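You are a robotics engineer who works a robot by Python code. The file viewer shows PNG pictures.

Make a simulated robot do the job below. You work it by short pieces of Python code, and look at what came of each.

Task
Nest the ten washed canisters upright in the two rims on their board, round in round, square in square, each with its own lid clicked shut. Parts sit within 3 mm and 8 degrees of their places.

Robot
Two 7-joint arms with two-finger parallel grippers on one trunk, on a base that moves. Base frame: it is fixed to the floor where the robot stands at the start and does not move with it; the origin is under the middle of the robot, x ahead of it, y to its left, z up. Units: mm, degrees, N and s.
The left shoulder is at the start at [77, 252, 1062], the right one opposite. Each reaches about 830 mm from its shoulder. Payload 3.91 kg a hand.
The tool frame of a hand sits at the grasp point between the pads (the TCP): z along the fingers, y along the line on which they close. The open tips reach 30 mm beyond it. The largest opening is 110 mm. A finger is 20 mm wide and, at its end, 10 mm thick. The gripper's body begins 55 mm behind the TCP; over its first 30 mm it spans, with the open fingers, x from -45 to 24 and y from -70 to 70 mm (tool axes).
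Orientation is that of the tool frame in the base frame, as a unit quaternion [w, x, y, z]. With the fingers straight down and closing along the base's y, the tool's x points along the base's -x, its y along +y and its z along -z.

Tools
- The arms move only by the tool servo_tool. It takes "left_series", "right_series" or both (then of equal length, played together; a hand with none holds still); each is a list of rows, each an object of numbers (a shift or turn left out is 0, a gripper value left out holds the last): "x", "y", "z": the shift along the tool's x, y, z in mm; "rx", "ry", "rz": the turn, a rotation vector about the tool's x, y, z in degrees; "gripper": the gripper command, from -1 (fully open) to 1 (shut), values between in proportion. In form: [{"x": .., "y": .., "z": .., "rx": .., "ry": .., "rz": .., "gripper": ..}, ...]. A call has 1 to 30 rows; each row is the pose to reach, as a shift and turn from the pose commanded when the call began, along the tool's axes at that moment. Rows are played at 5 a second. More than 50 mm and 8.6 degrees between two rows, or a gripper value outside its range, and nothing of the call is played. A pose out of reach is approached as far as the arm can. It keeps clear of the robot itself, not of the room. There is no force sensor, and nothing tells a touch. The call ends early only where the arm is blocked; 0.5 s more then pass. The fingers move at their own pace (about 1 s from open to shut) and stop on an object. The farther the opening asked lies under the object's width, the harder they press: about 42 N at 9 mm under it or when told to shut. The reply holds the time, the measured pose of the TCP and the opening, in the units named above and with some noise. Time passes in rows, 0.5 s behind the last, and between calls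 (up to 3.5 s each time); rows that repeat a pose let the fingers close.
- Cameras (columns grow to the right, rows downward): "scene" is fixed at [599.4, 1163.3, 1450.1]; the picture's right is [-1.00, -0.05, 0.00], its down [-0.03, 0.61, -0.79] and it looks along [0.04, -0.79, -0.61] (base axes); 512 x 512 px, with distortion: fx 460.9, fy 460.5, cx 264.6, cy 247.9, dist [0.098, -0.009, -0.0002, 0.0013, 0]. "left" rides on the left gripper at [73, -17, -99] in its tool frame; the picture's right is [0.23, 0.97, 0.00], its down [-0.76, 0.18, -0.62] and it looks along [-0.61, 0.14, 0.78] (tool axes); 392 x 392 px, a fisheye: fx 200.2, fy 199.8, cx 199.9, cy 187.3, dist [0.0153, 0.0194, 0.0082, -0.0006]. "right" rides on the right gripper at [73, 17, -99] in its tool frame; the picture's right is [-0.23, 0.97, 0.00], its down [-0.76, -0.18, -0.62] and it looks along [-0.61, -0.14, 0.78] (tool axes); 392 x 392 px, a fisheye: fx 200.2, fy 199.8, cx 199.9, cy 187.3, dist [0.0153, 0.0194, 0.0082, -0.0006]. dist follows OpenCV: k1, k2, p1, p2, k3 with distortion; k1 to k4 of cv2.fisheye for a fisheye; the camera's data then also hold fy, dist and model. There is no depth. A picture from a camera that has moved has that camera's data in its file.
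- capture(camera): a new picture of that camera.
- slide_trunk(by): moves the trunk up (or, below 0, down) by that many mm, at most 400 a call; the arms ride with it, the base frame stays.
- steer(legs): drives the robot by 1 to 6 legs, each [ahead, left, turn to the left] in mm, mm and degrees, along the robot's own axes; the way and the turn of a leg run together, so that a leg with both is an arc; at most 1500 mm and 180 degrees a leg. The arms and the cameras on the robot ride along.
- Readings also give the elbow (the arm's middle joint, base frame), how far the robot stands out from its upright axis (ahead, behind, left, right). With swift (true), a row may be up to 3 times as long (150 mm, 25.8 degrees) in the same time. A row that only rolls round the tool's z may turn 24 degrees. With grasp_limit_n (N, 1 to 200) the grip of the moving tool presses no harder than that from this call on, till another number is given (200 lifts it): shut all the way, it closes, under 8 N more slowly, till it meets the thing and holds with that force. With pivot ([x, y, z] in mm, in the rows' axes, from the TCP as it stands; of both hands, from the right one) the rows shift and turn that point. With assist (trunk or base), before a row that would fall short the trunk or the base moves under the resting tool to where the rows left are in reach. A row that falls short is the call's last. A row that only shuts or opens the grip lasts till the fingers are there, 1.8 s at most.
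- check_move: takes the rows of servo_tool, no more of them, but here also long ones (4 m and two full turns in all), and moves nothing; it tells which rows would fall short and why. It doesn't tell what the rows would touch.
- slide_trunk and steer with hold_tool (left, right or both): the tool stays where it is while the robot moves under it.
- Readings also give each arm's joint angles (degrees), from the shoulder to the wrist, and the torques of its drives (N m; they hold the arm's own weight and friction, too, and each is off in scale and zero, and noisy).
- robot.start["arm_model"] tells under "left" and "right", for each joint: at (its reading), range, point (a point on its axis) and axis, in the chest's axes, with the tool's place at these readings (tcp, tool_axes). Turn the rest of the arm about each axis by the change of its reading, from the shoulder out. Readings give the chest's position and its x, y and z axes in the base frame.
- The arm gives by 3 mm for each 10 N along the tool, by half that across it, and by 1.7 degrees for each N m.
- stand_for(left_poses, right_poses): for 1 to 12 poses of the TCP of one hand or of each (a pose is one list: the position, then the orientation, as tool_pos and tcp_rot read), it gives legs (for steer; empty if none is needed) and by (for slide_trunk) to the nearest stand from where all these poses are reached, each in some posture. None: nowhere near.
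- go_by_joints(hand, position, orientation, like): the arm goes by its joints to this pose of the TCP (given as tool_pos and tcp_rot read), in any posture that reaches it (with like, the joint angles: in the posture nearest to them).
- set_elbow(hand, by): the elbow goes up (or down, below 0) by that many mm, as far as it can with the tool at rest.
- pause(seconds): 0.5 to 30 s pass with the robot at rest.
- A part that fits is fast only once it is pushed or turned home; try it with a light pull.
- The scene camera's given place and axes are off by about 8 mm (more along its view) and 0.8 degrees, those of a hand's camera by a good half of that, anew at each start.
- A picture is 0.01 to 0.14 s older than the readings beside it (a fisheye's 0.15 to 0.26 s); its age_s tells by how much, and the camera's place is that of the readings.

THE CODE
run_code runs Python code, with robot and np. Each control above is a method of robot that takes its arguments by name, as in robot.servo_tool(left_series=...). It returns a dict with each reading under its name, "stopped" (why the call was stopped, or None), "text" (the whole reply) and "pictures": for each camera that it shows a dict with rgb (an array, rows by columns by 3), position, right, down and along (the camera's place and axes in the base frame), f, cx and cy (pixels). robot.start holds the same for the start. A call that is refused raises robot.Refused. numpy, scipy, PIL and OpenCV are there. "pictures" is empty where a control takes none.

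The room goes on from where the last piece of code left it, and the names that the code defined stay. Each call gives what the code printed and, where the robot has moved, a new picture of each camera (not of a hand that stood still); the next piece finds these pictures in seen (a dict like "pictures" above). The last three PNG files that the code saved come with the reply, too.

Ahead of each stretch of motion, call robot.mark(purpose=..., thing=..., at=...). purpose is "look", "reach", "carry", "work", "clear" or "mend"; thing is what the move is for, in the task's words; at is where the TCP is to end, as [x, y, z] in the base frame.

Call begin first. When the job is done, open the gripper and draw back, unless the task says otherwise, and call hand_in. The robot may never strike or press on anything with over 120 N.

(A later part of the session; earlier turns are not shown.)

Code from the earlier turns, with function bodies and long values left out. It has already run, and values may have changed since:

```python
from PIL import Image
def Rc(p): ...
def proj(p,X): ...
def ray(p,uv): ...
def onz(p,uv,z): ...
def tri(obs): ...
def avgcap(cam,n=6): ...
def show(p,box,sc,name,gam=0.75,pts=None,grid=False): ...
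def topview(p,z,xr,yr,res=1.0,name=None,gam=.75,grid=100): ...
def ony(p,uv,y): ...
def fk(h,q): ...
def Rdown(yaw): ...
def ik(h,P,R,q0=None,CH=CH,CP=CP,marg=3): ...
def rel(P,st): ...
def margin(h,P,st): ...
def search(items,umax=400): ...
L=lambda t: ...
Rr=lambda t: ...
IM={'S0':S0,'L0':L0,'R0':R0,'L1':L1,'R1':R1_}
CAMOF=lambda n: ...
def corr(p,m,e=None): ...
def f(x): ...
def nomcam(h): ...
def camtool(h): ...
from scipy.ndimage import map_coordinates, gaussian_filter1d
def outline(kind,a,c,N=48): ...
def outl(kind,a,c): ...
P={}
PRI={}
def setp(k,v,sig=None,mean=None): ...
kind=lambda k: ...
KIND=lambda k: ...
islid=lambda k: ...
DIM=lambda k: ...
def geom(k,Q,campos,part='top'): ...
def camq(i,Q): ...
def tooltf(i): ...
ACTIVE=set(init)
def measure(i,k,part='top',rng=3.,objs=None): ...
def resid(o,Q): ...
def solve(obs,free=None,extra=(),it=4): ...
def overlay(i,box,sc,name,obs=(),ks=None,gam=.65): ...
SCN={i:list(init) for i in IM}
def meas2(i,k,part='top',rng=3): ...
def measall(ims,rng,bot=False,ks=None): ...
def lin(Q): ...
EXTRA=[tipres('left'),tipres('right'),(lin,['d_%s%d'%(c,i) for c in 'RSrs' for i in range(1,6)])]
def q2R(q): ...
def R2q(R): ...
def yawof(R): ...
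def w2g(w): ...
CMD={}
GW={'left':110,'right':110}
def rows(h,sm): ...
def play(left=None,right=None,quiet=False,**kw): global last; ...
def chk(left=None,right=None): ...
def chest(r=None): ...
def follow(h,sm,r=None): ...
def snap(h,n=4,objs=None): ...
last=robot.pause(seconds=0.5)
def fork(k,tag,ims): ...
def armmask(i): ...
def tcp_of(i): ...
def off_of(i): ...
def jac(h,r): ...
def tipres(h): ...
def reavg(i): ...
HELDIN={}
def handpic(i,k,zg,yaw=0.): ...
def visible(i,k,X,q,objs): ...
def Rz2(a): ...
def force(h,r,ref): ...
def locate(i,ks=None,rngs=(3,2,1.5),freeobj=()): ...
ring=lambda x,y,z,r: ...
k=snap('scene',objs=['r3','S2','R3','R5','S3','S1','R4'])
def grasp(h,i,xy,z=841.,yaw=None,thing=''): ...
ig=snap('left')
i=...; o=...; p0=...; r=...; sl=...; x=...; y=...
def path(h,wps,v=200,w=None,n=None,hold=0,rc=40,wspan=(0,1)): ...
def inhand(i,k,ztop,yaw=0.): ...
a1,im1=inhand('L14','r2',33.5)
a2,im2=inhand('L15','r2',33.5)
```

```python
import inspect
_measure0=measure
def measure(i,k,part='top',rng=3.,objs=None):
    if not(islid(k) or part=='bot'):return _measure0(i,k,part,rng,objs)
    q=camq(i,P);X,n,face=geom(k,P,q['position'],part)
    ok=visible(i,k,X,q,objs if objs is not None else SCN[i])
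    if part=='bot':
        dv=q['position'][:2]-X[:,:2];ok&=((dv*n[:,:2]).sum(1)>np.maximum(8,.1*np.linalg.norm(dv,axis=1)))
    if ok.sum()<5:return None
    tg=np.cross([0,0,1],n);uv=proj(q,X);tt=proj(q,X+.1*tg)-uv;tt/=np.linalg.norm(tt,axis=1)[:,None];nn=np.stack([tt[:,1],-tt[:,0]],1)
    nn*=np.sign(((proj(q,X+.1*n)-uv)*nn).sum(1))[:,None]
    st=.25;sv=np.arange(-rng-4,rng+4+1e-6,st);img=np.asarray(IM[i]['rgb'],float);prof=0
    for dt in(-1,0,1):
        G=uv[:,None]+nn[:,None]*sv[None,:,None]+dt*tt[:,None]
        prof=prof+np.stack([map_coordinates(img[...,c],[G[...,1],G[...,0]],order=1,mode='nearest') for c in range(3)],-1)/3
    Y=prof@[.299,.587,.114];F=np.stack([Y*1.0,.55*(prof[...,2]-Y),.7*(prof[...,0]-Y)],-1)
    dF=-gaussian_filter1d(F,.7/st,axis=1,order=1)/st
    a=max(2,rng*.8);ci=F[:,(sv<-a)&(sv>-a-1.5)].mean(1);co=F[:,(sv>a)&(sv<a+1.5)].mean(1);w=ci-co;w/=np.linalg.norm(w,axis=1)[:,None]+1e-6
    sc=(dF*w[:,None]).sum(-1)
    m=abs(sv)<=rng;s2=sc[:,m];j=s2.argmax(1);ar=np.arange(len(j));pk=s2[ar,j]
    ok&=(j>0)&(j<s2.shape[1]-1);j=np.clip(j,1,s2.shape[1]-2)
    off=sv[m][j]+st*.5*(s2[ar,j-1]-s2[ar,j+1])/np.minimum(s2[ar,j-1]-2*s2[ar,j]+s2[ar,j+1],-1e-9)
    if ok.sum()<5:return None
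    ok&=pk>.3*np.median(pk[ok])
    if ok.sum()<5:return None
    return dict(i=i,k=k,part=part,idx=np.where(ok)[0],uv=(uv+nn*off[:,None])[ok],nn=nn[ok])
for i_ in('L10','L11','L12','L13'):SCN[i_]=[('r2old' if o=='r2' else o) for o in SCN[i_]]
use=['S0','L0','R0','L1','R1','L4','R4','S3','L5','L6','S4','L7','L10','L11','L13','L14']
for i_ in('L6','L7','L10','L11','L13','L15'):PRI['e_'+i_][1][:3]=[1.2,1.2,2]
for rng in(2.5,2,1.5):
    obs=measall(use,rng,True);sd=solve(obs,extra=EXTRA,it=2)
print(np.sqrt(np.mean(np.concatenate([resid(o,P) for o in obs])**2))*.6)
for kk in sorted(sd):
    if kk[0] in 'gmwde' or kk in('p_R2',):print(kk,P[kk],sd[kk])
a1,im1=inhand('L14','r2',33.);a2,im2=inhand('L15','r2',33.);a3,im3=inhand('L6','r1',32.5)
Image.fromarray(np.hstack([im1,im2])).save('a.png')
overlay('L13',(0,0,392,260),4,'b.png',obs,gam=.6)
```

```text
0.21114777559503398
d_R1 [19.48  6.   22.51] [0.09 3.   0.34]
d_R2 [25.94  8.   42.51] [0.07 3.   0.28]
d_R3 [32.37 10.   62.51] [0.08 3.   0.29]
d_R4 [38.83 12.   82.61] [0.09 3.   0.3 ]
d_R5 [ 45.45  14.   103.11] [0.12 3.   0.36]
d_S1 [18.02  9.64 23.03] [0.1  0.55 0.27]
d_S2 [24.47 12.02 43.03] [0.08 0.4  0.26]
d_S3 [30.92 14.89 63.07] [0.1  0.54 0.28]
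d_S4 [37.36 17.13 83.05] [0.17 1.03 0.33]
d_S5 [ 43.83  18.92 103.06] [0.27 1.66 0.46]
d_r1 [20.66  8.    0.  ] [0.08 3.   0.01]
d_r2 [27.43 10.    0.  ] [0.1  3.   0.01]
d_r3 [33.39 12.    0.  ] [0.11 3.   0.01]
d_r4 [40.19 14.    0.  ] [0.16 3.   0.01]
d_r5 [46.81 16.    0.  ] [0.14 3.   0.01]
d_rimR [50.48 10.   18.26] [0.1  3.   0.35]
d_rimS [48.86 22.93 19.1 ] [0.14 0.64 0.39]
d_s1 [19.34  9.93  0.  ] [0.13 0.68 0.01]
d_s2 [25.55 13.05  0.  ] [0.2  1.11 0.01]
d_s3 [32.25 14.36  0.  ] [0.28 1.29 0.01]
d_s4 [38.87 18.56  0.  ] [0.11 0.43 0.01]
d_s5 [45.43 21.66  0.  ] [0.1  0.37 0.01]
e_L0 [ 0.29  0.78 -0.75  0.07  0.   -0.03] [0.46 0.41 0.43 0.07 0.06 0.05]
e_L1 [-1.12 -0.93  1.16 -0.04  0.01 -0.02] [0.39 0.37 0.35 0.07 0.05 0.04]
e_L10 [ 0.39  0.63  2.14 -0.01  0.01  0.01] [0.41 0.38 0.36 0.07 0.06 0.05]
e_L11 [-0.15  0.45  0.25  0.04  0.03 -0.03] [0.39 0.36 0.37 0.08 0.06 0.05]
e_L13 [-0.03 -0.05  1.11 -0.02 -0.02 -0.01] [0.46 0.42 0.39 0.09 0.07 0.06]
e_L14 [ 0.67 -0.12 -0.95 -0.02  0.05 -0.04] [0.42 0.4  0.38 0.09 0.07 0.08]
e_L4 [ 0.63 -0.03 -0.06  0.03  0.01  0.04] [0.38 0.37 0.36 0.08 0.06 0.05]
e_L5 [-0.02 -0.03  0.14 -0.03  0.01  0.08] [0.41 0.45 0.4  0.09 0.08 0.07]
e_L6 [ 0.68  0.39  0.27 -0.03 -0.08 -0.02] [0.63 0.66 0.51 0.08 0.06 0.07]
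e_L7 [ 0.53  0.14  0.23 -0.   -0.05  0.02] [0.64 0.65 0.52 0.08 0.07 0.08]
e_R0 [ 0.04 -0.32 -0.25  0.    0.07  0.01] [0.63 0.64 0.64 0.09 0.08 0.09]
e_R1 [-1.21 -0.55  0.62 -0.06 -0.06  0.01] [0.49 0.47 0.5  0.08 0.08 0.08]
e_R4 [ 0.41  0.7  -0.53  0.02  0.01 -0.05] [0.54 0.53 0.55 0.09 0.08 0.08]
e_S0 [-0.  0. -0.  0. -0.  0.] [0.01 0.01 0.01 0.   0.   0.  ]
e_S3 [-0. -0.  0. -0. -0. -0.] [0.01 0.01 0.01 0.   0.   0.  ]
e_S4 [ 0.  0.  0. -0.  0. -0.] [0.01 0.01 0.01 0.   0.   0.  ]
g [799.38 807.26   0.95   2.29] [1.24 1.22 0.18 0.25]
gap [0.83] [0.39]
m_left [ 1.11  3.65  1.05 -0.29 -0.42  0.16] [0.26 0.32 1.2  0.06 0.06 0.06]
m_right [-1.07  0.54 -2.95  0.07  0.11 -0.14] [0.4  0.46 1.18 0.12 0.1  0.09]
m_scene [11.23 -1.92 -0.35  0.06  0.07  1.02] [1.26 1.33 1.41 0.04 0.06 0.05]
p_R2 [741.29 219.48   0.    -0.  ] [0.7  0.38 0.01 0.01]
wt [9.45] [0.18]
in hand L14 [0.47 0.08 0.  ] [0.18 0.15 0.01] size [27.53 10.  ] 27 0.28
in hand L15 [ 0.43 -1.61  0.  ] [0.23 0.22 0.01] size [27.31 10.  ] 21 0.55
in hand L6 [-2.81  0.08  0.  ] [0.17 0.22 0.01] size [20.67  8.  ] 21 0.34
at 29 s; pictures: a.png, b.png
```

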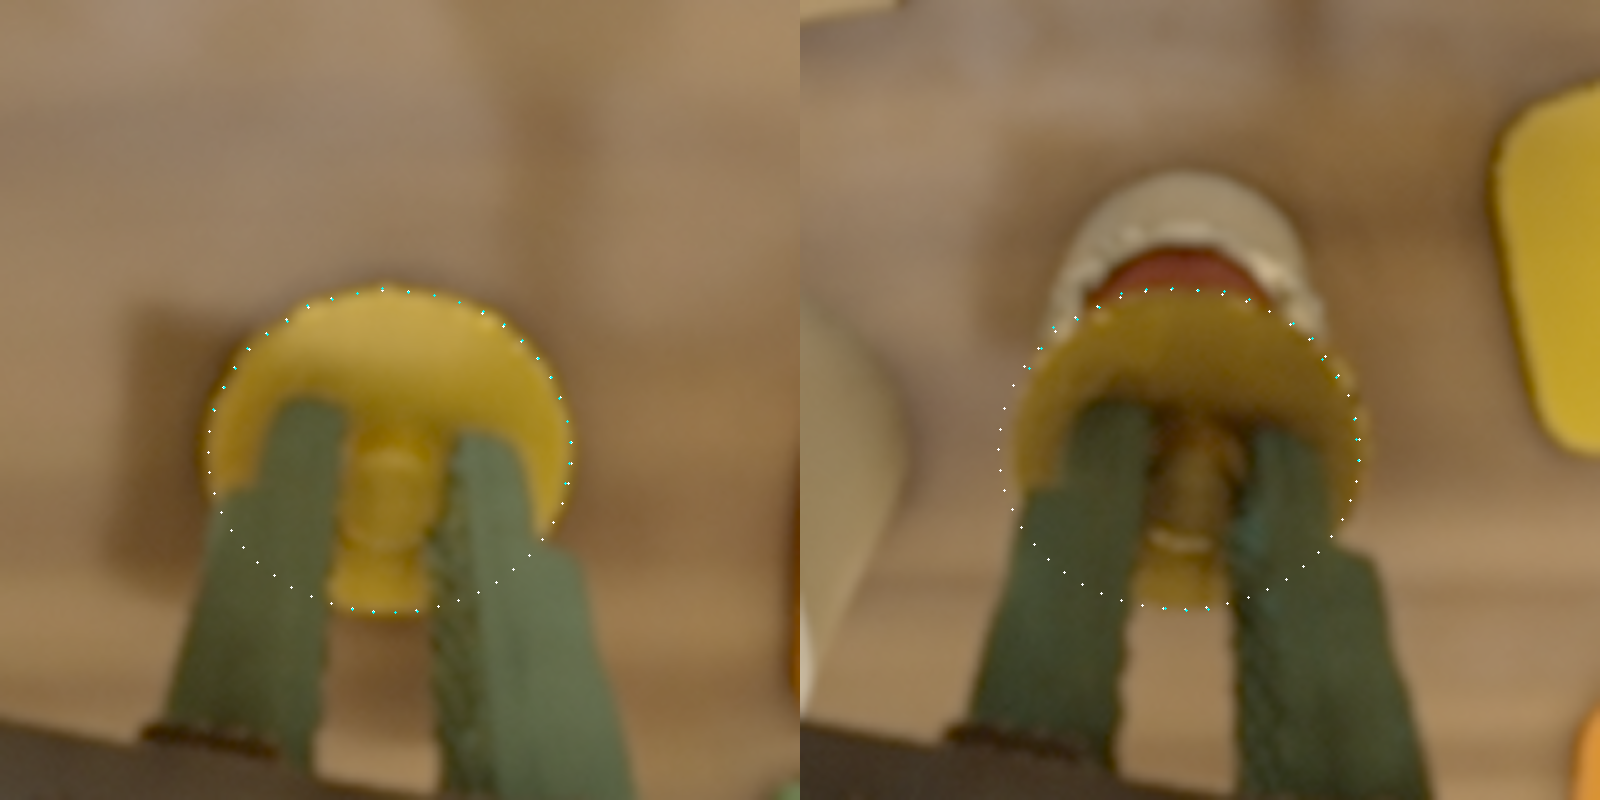

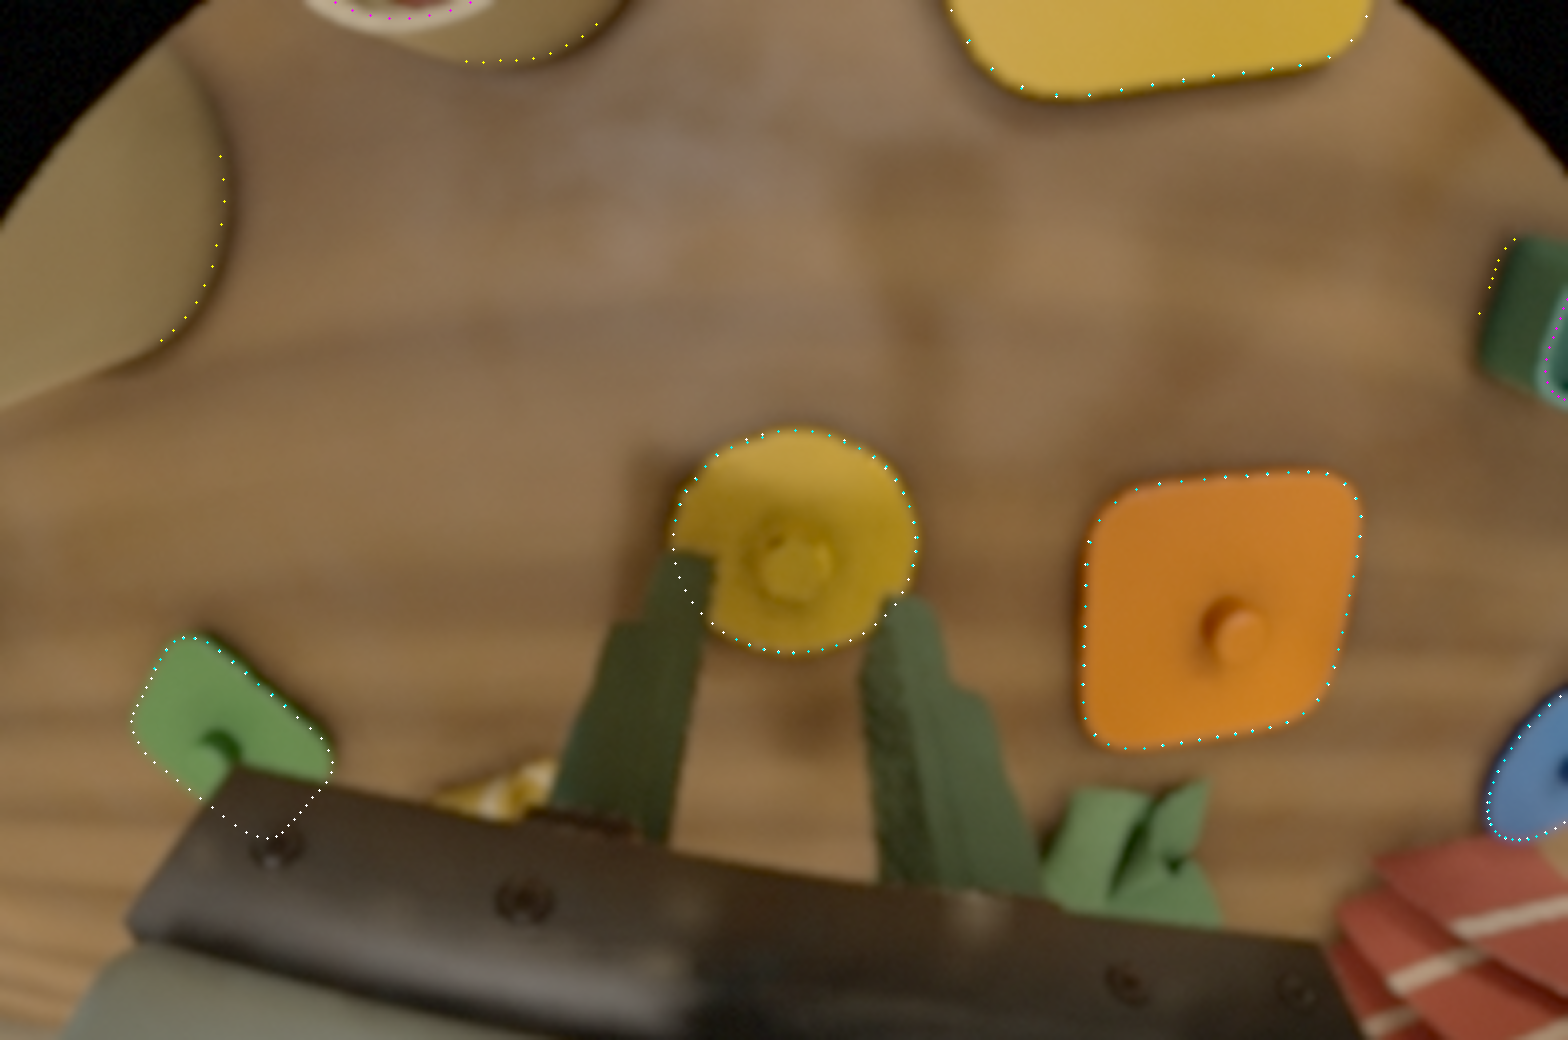

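```python
def goal(h,i,k,hold,zt,yaw=None):
    """shift of the command that puts the held part (hold: forward,left in the hand; zt below TCP) on the axis of k"""
    Rt,pt=tcp_of(i);c=pt+Rt@[-hold[0],hold[1],zt];d=P['p_'+k][:2]-c[:2]
    print('tcp',pt,'off',off_of(i),'needed shift',d);return d
def look(h,held=None,ks=None,freeobj=(),save='a.png',box=(120,60,280,220),sc=7):
    i=snap(h);reavg(i);PRI['e_'+i][1][:3]=1.0
    if held:HELDIN[i]=held
    o,s_=locate(i,ks,freeobj=freeobj);print(i,'e',P['e_'+i],[(a['k'],a['part'],len(a['idx']),round(float(np.sqrt(np.mean(resid(a,P)**2))*.6),2)) for a in o])
    if save:overlay(i,box,sc,save,o,gam=.55)
    return i
hold=np.array([.45,.05])
t=P['p_R2'][:2]-Rz2(10)@hold-[-1.0,-.2]
sl=path('left',[(t[0],t[1],886.5,10)],v=80,hold=2)
r=play(sl);ref=r
i=look('left',(27.4,33,41));d=goal('left',i,'R2',hold,38)
```

```text
left t 29.6 cmd [741.9 219.5 886.5] 10.0 err [-0.6  0.6  1.6] [-0.01  0.11 -0.13] w 14.3 q [123.2, 23.8, -87.7, 92.3, 90.9, -92.6, 68.3] tq [20.77, 0.37, 8.2, 0.43, -0.04, -0.04, 0.2] elbow [554.4, 465.0, 1061.4] chest [290.0, 54.5, 1068.2]
L16 cam-derived tcp - cmd [-0.7  0.6  1.3] [ 0.03  0.07 -0.12]
L16 e [ 0.13  0.1   0.12 -0.01  0.02  0.  ] [('rimR', 'top', 19, 0.24), ('R4', 'top', 8, 0.09), ('R4', 'bot', 13, 0.28), ('S1', 'top', 46, 0.09), ('S1', 'bot', 23, 0.09), ('R2', 'bot', 16, 0.2), ('s5', 'top', 48, 0.28), ('r4', 'top', 23, 0.11), ('s4', 'top', 18, 0.18)]
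tcp [741.37 220.16 888.07] off (array([-0.49,  0.62,  1.57]), array([-0.01,  0.1 , -0.14])) needed shift [-0.45 -0.81]
at 30 s; pictures: scene, left, a.png
```

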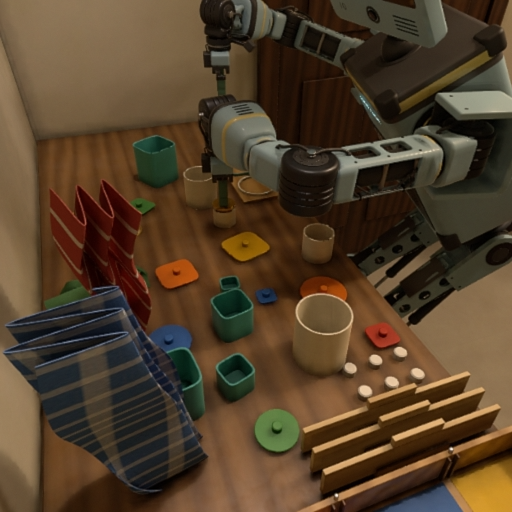

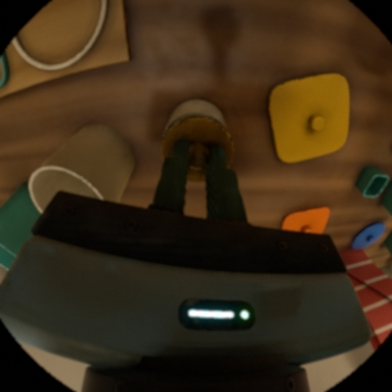

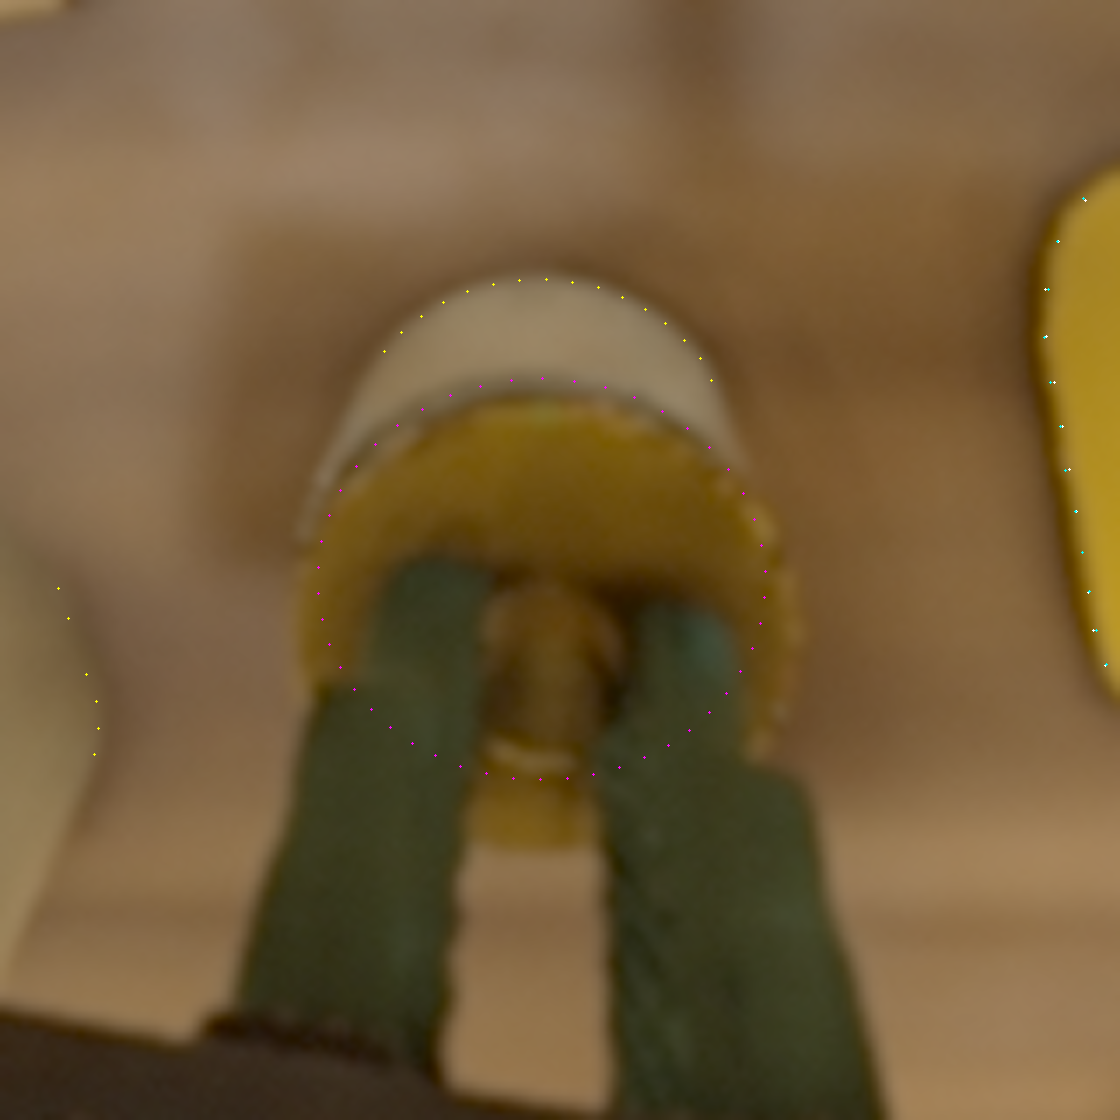

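```python
def press(h,d,zseat,thing,over=9.5,yaw=None,ez=1.0):
    p0,y0=CMD[h];t=p0[:2]+d;yw=y0 if yaw is None else yaw;ref=last
    zs=[z for z in(zseat+6-ez,zseat+3.5-ez,zseat+.5-ez,zseat-3.5,zseat-7.5,zseat-over) if z<p0[2]-1]
    if over>11:zs=zs[:-1]+[zseat-(over+7.5)/2,zseat-over]
    robot.mark(purpose='work',thing=thing,at=[float(t[0]),float(t[1]),float(zseat)])
    r=play(**{h:[(np.r_[t,z,yw],None) for z in zs+[zs[-1]]]});F=force(h,r,ref);z=r[h+'_tool_pos'][2]
    print('F',F,'z',z,'expected',zseat);return z,F
def pull(h,zseat,thing,up=18):
    p0,y0=CMD[h];robot.mark(purpose='work',thing=thing,at=[float(p0[0]),float(p0[1]),float(zseat+up)])
    zs=[zseat-4,zseat+2,zseat+up*.5,zseat+up*.85,zseat+up]
    return play(**{h:[(np.r_[p0[:2],z,y0],None) for z in zs+[zs[-1]]]})
z,F=press('left',d,877.7,'lid of the second round canister')
ip=snap('left');reavg(ip)
if z<880:
    r=pull('left',877.7,'second round canister');print('F',force('left',r,ref))
    i=snap('left');reavg(i);k=snap('scene')
    a=np.hstack([show(IM[ip],(140,80,260,200),6,None,.5),show(IM[i],(140,80,260,200),6,None,.5)]);Image.fromarray(a).save('a.png')
    overlay(k,(195,170,255,240),12,'b.png',ks=['R2'])
```

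```text
left t 31.1 cmd [741.4 218.7 868.2] 10.0 err [ 0.4 -0.7  9.9] [ 0.01 -0.11 -0.13] w 14.3 q [122.1, 23.6, -87.9, 92.2, 89.6, -91.9, 68.5] tq [11.29, -0.88, 2.14, 0.43, -0.05, 0.47, 0.19] elbow [557.2, 465.6, 1058.2] chest [288.2, 54.2, 1069.1]
F [-1.8   3.02 20.7 ] z 878.1 expected 877.7
L17 cam-derived tcp - cmd [0.  0.1 9. ] [ 0.16 -0.09 -0.07]
left t 32.4 cmd [741.4 218.7 895.7] 10.0 err [-0.4 -0.6 -0.5] [ 0.1   0.12 -0.24] w 14.3 q [123.4, 23.6, -86.6, 92.3, 91.1, -93.8, 68.6] tq [20.89, -0.44, 8.25, 0.36, -0.07, -0.01, 0.21] elbow [555.7, 467.6, 1067.7] chest [290.5, 54.9, 1068.4]
F [-0.75  1.4   0.17]
L18 cam-derived tcp - cmd [-1.3 -0.5 -0.8] [ 0.09  0.16 -0.03]
at 32 s; pictures: scene, left, a.png, b.png
```

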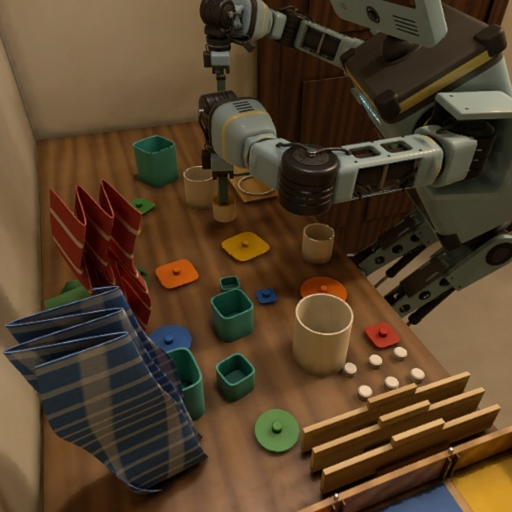

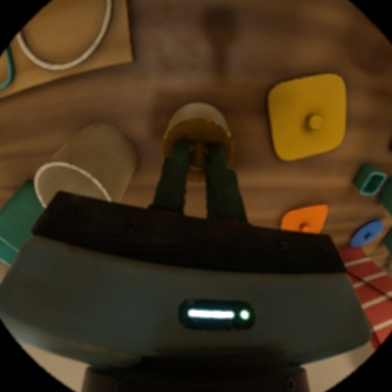

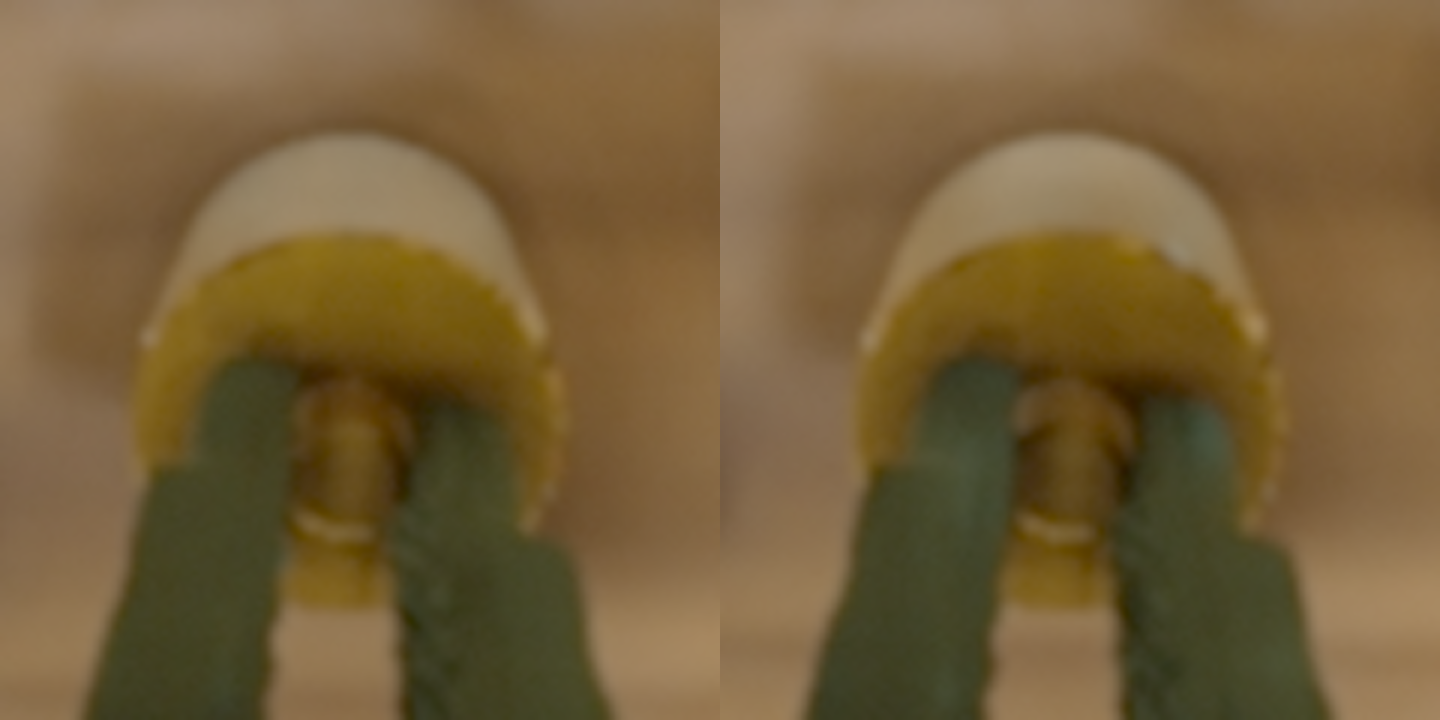

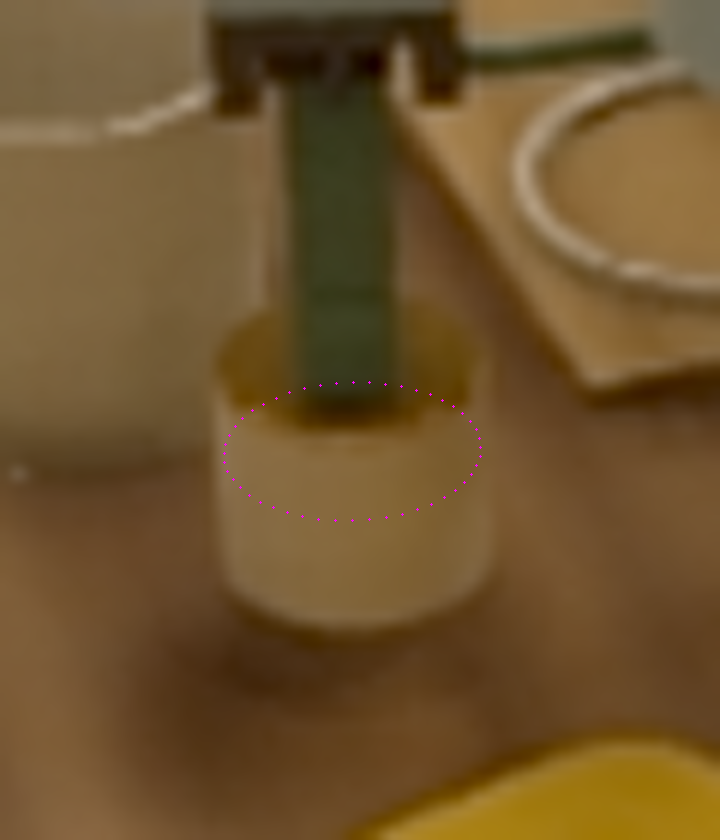

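```python
def retire(k,after):
    """k has left its place: earlier pictures keep the old instance, later ones none"""
    fork(k,'old',[a for a in SCN if not a.endswith('h')]);ACTIVE.discard(k)
    for a in after:SCN[a]=[o for o in SCN[a] if o!=k+'old']
retire('R2',['L17','L18'])
x,y=P['p_R3'][:2];p0=CMD['left'][0];print(x,y)
for yw in(10,35):
    sl=path('left',[(p0[0],p0[1],962,10),(x,y,970,yw),(x,y,880,yw)],v=200,rc=40)
    chk(sl);print(follow('left',sl)[-1])
```

```text
516.6135260230869 332.511563793466
12 every row is in reach
(array([  94.22,   57.66,  -55.88,  144.  ,   89.1 , -107.54,   81.78]), np.float64(0.7457832806990274), array([397.25, 601.6 , 978.17]))
12 every row is in reach
(array([  97.81,   58.86,  -59.9 ,  144.  ,   89.64, -105.16,  106.81]), np.float64(0.7520867996642009), array([396.28, 604.99, 990.13]))
at 32 s; pictures: scene
```

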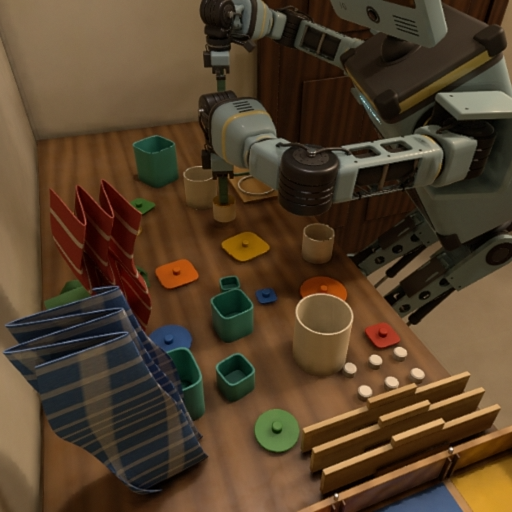

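```python
def drive(legs,**kw):
    global last
    before={h:(np.array(last[h+'_tool_pos'])-CMD[h][0],yawof(q2R(last[h+'_tcp_rot']))-CMD[h][1]) for h in CMD}
    r=robot.steer(legs=legs,**kw);last=r
    for h in CMD:CMD[h]=(np.array(r[h+'_tool_pos'])-before[h][0],yawof(q2R(r[h+'_tcp_rot']))-before[h][1])
    print('drive t',r['time'],r['robot x, y, heading'],r['chest position'],r['stopped'],CMD,r['stands out'])
    return r
robot.mark(purpose='carry',thing='second round canister',at=[float(x),float(y),881])
r=drive([[-35,0,0]])
p0=CMD['left'][0]
sl=path('left',[(p0[0],p0[1],962,10),(x,y,975,10),(x,y,958,10)],v=170,rc=35,hold=2)
chk(sl)
r=play(sl);ref=r
i=look('left',(27.4,33,78),box=(0,0,392,260),sc=4);d=goal('left',i,'R3',hold,60)
```

```text
drive t 33.6 [193.3, 36.7, 9.8] [254.7, 48.5, 1069.3] None {'left': (array([706.9 , 212.74, 896.  ]), np.float64(10.0)), 'right': (array([ 759.3, -167.5, 1000.7]), np.float64(9.999877159110019))} [581.0, 313.0, 422.0, 570.0]
13 every row is in reach
left t 36.3 cmd [516.6 332.5 958. ] 10.0 err [-0.2 -0.8 -2.9] [ 0.1   0.12 -0.24] w 14.3 q [128.3, 58.9, -77.7, 134.7, 104.5, -100.0, 77.2] tq [12.57, -0.46, 6.45, -1.13, -0.02, 0.0, 0.18] elbow [374.1, 598.1, 1084.0] chest [254.8, 47.9, 1069.3]
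L19 cam-derived tcp - cmd [-1.1  0.8 -3.2] [ 0.13  0.05 -0.16]
L19 e [0.36 0.97 0.39 0.05 0.01 0.1 ] [('rimR', 'top', 20, 0.17), ('s1', 'top', 20, 0.22), ('R3', 'top', 22, 0.44), ('R3', 'bot', 15, 0.22), ('s2', 'top', 48, 0.32), ('s5', 'top', 6, 0.36), ('R5', 'top', 20, 0.19), ('R5', 'bot', 15, 0.35), ('r5', 'top', 48, 0.21)]
tcp [516.41 333.5  955.4 ] off (array([-0.2 ,  0.99, -2.6 ]), array([ 0.08,  0.02, -0.13])) needed shift [-0.21 -1.2 ]
at 36 s; pictures: scene, right, left, a.png
```

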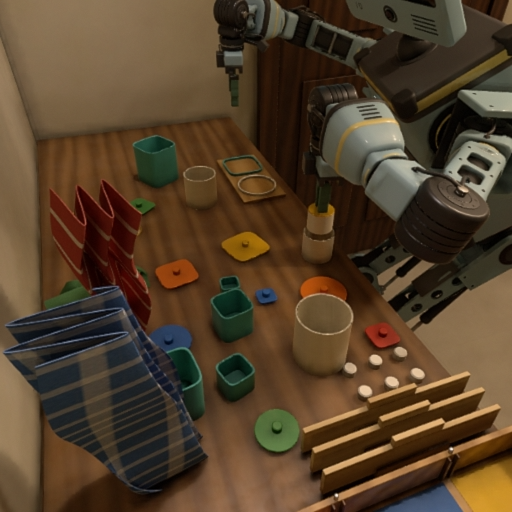

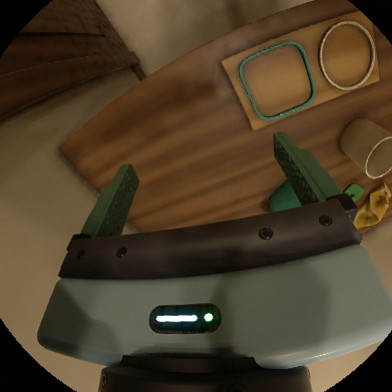

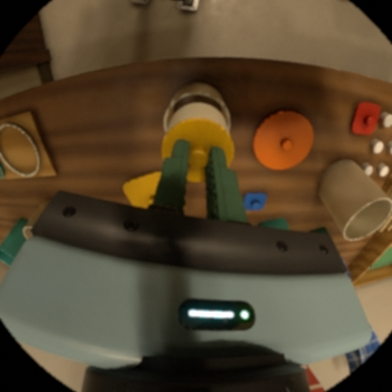

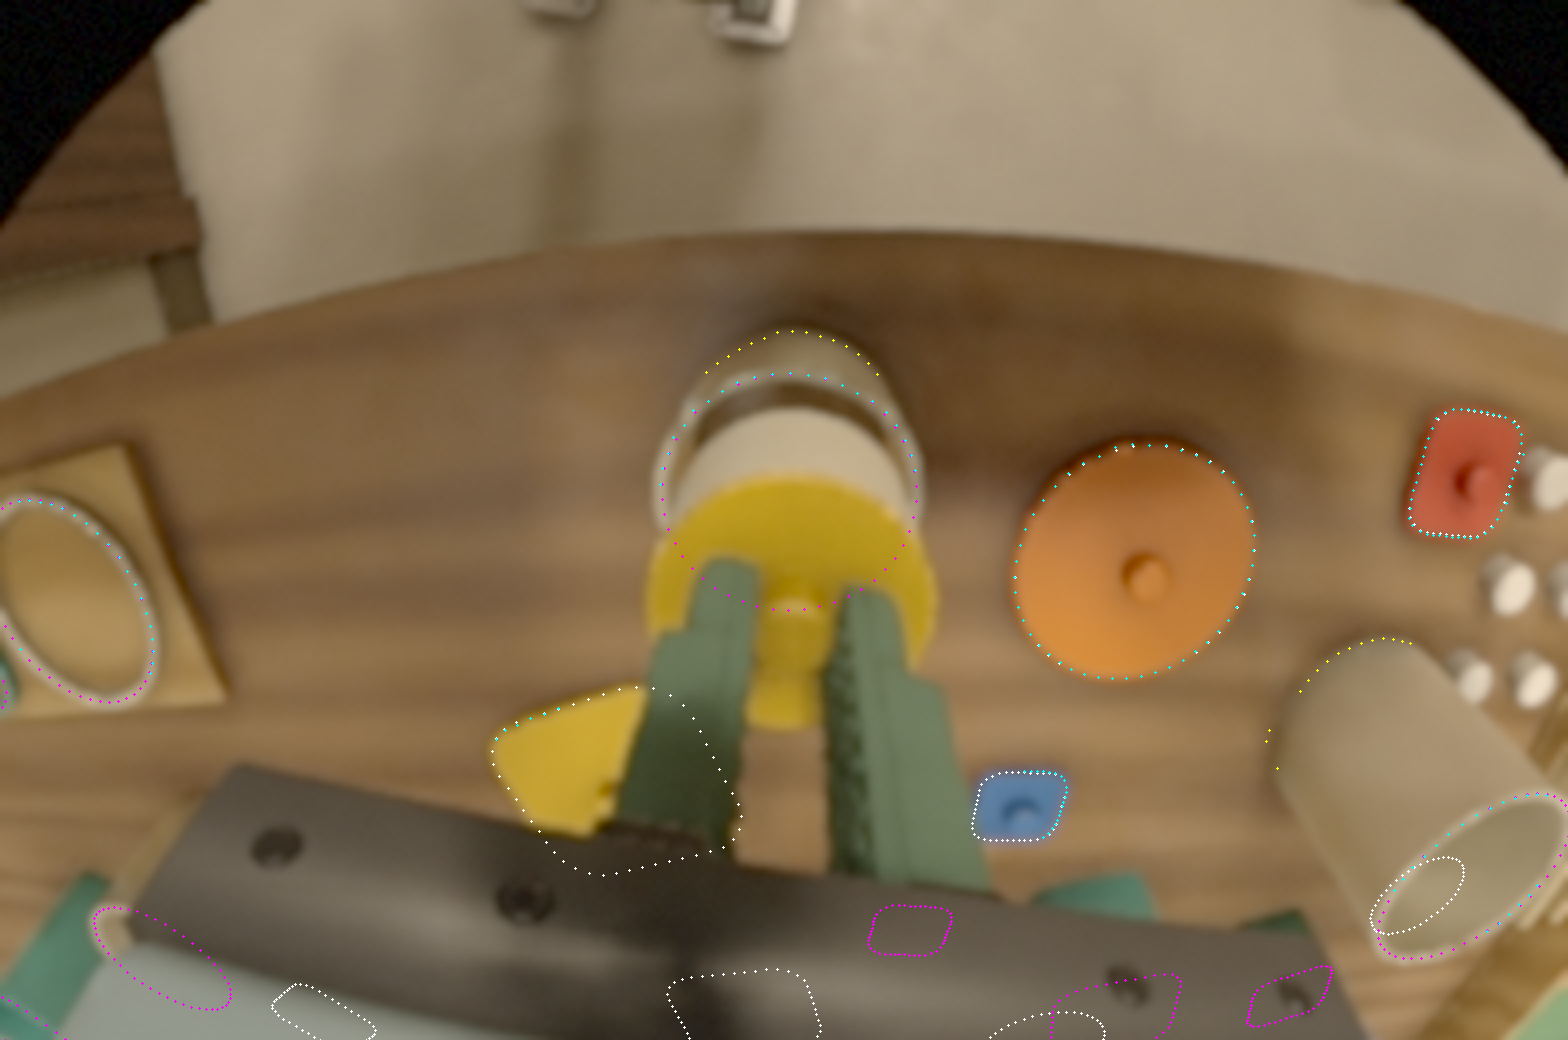

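```python
def refit(new=(),rngs=(2,1.5)):
    global obs,sd
    for a in new:
        if a not in use:use.append(a)
    for rng in rngs:
        obs=measall(use,rng,True);sd=solve(obs,extra=EXTRA,it=1)
    print('refit',len(use),round(np.sqrt(np.mean(np.concatenate([resid(o,P) for o in obs])**2))*.6,3),P['m_left'],P['m_right'],P['g'])
def heldbot(i,k,zb,yaw=0.):
    j,kh=handpic(i,k,P['g'][0]+zb,yaw);setp('p_'+kh,[0,0,yaw,0],[5,3,10 if kind(k)=='s' else .01,.01])
    for rng in(4,3,2):
        o=[measure(j,kh,'bot',rng)];s_=solve(o,free=lambda a:a=='p_'+kh)
    print('held bottom',P['p_'+kh][:3],s_['p_'+kh][:3],len(o[0]['idx']));return P['p_'+kh][:3].copy()
refit(['L16','L19']);print(P['p_R3'])
a1,im1=inhand('L19','r2',33.);heldbot('L19','R2',78.5);heldbot('L17','R2',78.5);heldbot('L9','R1',57.7)
d=goal('left','L19','R3',hold,60)
p0=CMD['left'][0];t=p0[:2]+d
sl=path('left',[(t[0],t[1],887.5,10)],v=90,hold=2)
r=play(sl);print('F',force('left',r,ref));ref=r
i=look('left',(27.4,33,78));d=goal('left',i,'R3',hold,60)
```

```text
refit 18 0.213 [ 1.13  3.58  0.99 -0.26 -0.42  0.18] [-1.06  0.53 -2.95  0.07  0.11 -0.14] [799.34 807.27   0.93   2.22]
[516.39 332.26   0.    -0.  ]
in hand L19 [ 0.45  0.07 -0.  ] [0.19 0.15 0.01] size [27.36 10.  ] 27 0.47
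held bottom [-0.24 -0.31  0.  ] [0.34 0.51 0.01] 16
held bottom [ 0.12 -0.22  0.  ] [0.34 0.5  0.01] 16
held bottom [-2.96  0.06  0.  ] [0.3  0.4  0.01] 18
tcp [516.27 333.24 955.4 ] off (array([-0.35,  0.73, -2.6 ]), array([ 0.1 ,  0.03, -0.16])) needed shift [-0.29 -1.22]
left t 38.2 cmd [516.3 331.3 887.5] 10.0 err [0.4 0.4 0.5] [ 0.1   0.12 -0.24] w 14.3 q [119.6, 59.9, -82.4, 137.1, 92.9, -94.6, 77.0] tq [12.72, 0.68, 6.52, 0.07, -0.05, -0.04, 0.18] elbow [370.1, 602.7, 1051.0] chest [254.8, 47.9, 1069.3]
F [ 3.81 -1.93 -2.68]
L20 cam-derived tcp - cmd [-1.4  0.8  0.7] [-0.02  0.19 -0.17]
L20 e [ 0.67  0.16 -0.06  0.04 -0.04  0.02] [('R3', 'top', 24, 0.6), ('R3', 'bot', 15, 0.1), ('s2', 'top', 12, 0.16), ('R5', 'bot', 16, 0.26), ('r5', 'top', 48, 0.25)]
tcp [516.5  332.15 888.07] off (array([0.17, 0.86, 0.57]), array([ 0.08,  0.13, -0.17])) needed shift [-0.4  -0.11]
at 38 s; pictures: scene, left, a.png
```

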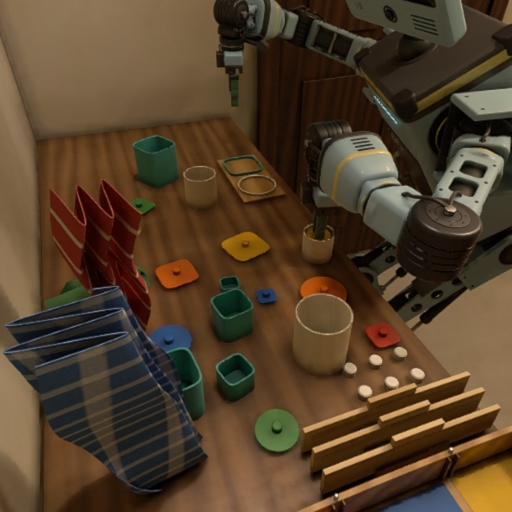

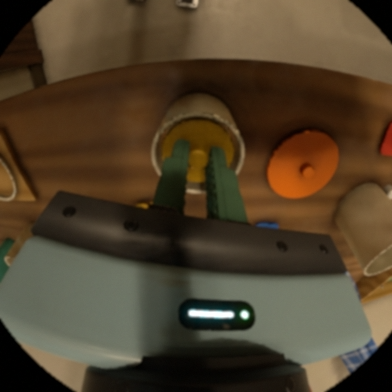

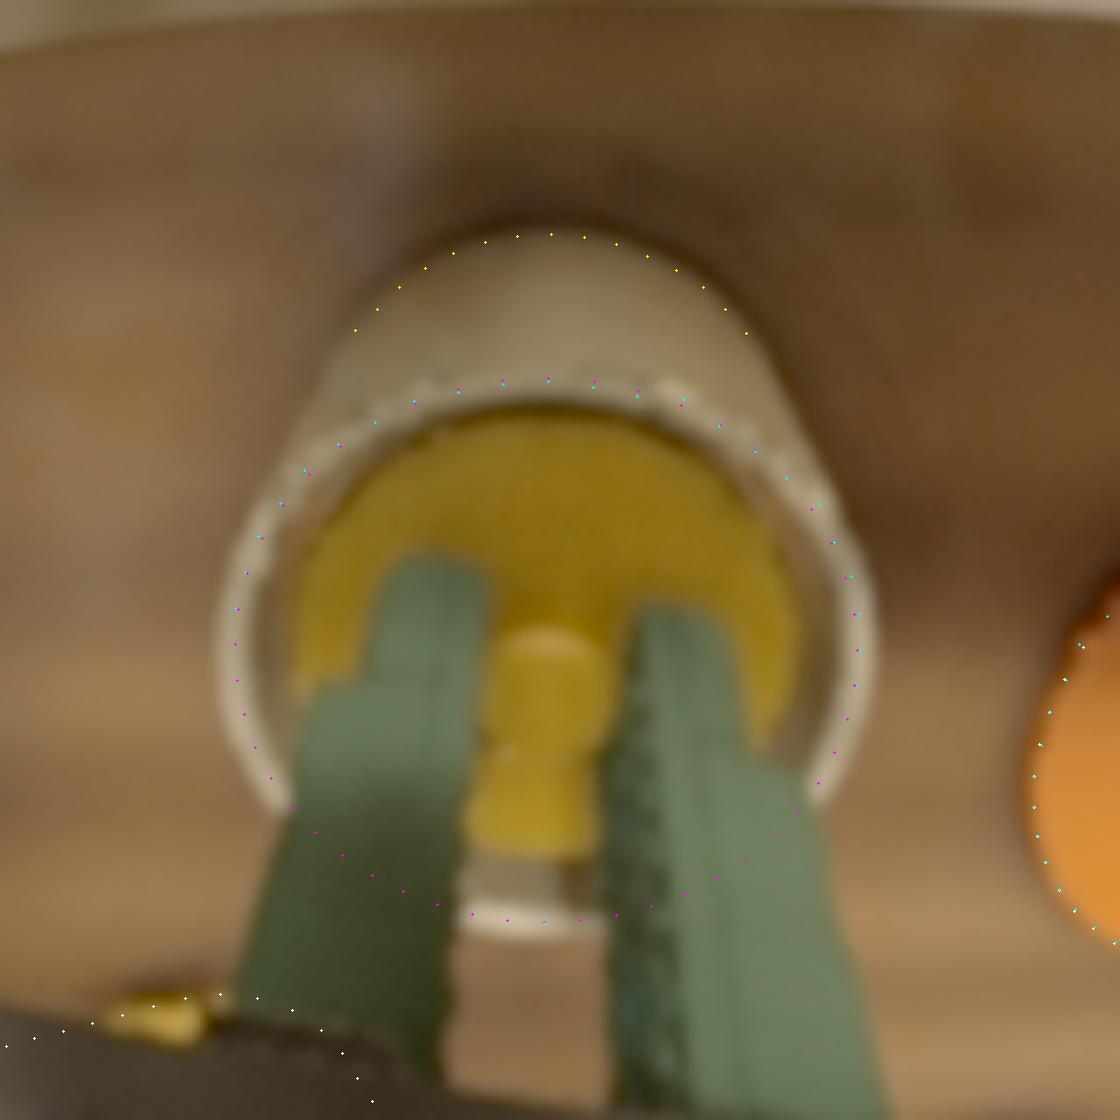

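```python
def setdown(h,d,ztouch,w,thing,ez=.7,yaw=None):
    p0,y0=CMD[h];t=p0[:2]+d;ref=last;yw=y0 if yaw is None else yaw;zf=ztouch-1.5-ez
    zs=[p0[2]+(zf-p0[2])*f for f in(.3,.7,1)]
    r=play(**{h:[(np.r_[t,z,yw],None) for z in zs+[zf]]});F=force(h,r,ref);print('F',F,'z',r[h+'_tool_pos'][2],'expected',ztouch)
    return r[h+'_tool_pos'][2],F
def release(h,w,thing):
    p0,y0=CMD[h];robot.mark(purpose='clear',thing=thing,at=[float(p0[0]),float(p0[1]),float(p0[2]+50)])
    return play(**{h:[(np.r_[p0,y0],w)]})
z,F=setdown('left',d,881.3,24,'second round canister')
i=look('left',(27.4,33,78),save='b.png');goal('left',i,'R3',hold,60)
if z<883:
    release('left',24,'second round canister')
    p0=CMD['left'][0];x,y=P['p_r3'][:2]
    robot.mark(purpose='reach',thing='lid of the third round canister',at=[float(x),float(y),840.5])
    sl=path('left',[(p0[0],p0[1],965,10),(x,y,965,40),(x,y,874,40)],v=220,hold=2,rc=45,w=30,wspan=(.3,.7))
    r=play(sl);ref=r
    i=look('left',freeobj=['r3'],box=(0,0,392,392),sc=3.5);print(P['p_r3'],off_of(i))
```

```text
left t 39.1 cmd [515.9 331.2 879.1] 10.0 err [-0.4 -0.6  1.6] [ 0.1   0.12 -0.24] w 14.3 q [118.6, 60.0, -82.8, 137.2, 91.6, -94.1, 76.9] tq [10.96, -0.08, 4.9, 0.16, -0.19, 0.08, 0.19] elbow [370.2, 603.1, 1045.8] chest [254.4, 47.7, 1069.4]
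F [-0.87  1.81  6.74] z 880.7 expected 881.3
L21 cam-derived tcp - cmd [-0.6  1.2  2.7] [ 0.07  0.13 -0.11]
L21 e [ 0.42  0.64  0.46  0.05 -0.03 -0.  ] [('R3', 'top', 20, 0.39), ('R3', 'bot', 14, 0.2), ('s2', 'top', 7, 0.11), ('R5', 'bot', 14, 0.19), ('r5', 'top', 48, 0.22)]
tcp [515.9  332.23 881.75] off (array([-0.02,  1.04,  2.65]), array([ 0.13,  0.1 , -0.16])) needed shift [ 0.15 -0.24]
left t 39.7 cmd [515.9 331.2 879.1] 10.0 err [-0.1 -0.4  1.7] [ 0.1   0.12 -0.24] w 24.0 q [118.6, 60.0, -82.8, 137.2, 91.4, -94.0, 77.0] tq [10.54, 0.79, 4.9, 0.44, -0.07, 0.1, 0.17] elbow [370.2, 603.1, 1045.8] chest [254.6, 47.7, 1069.3]
left t 43.4 cmd [587.3 771.2 874. ] 40.0 err [1.2 1.4 0.5] [ 0.04 -0.11 -0.38] w 28.9 q [119.1, 69.4, -82.5, 55.9, 86.6, -92.7, 15.9] tq [14.98, 0.92, 6.33, 1.03, -0.08, -0.05, 0.21] elbow [318.2, 621.6, 1049.8] chest [255.4, 49.1, 1065.6]
L22 cam-derived tcp - cmd [-0.1  1.3 -0.5] [ 0.05 -0.   -0.27]
L22 e [-0.16 -0.35 -0.56 -0.05  0.02  0.06] [('S2', 'top', 48, 0.24), ('S2', 'bot', 21, 0.09), ('S4', 'bot', 6, 0.26), ('r3', 'top', 34, 0.39), ('S3', 'bot', 6, 0.28), ('r4', 'top', 13, 0.12)]
[587.27 771.07   0.     0.  ] (array([ 0.35,  0.93, -0.64]), array([-0.03, -0.07, -0.29]))
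at 43 s; pictures: scene, left, b.png, a.png
```

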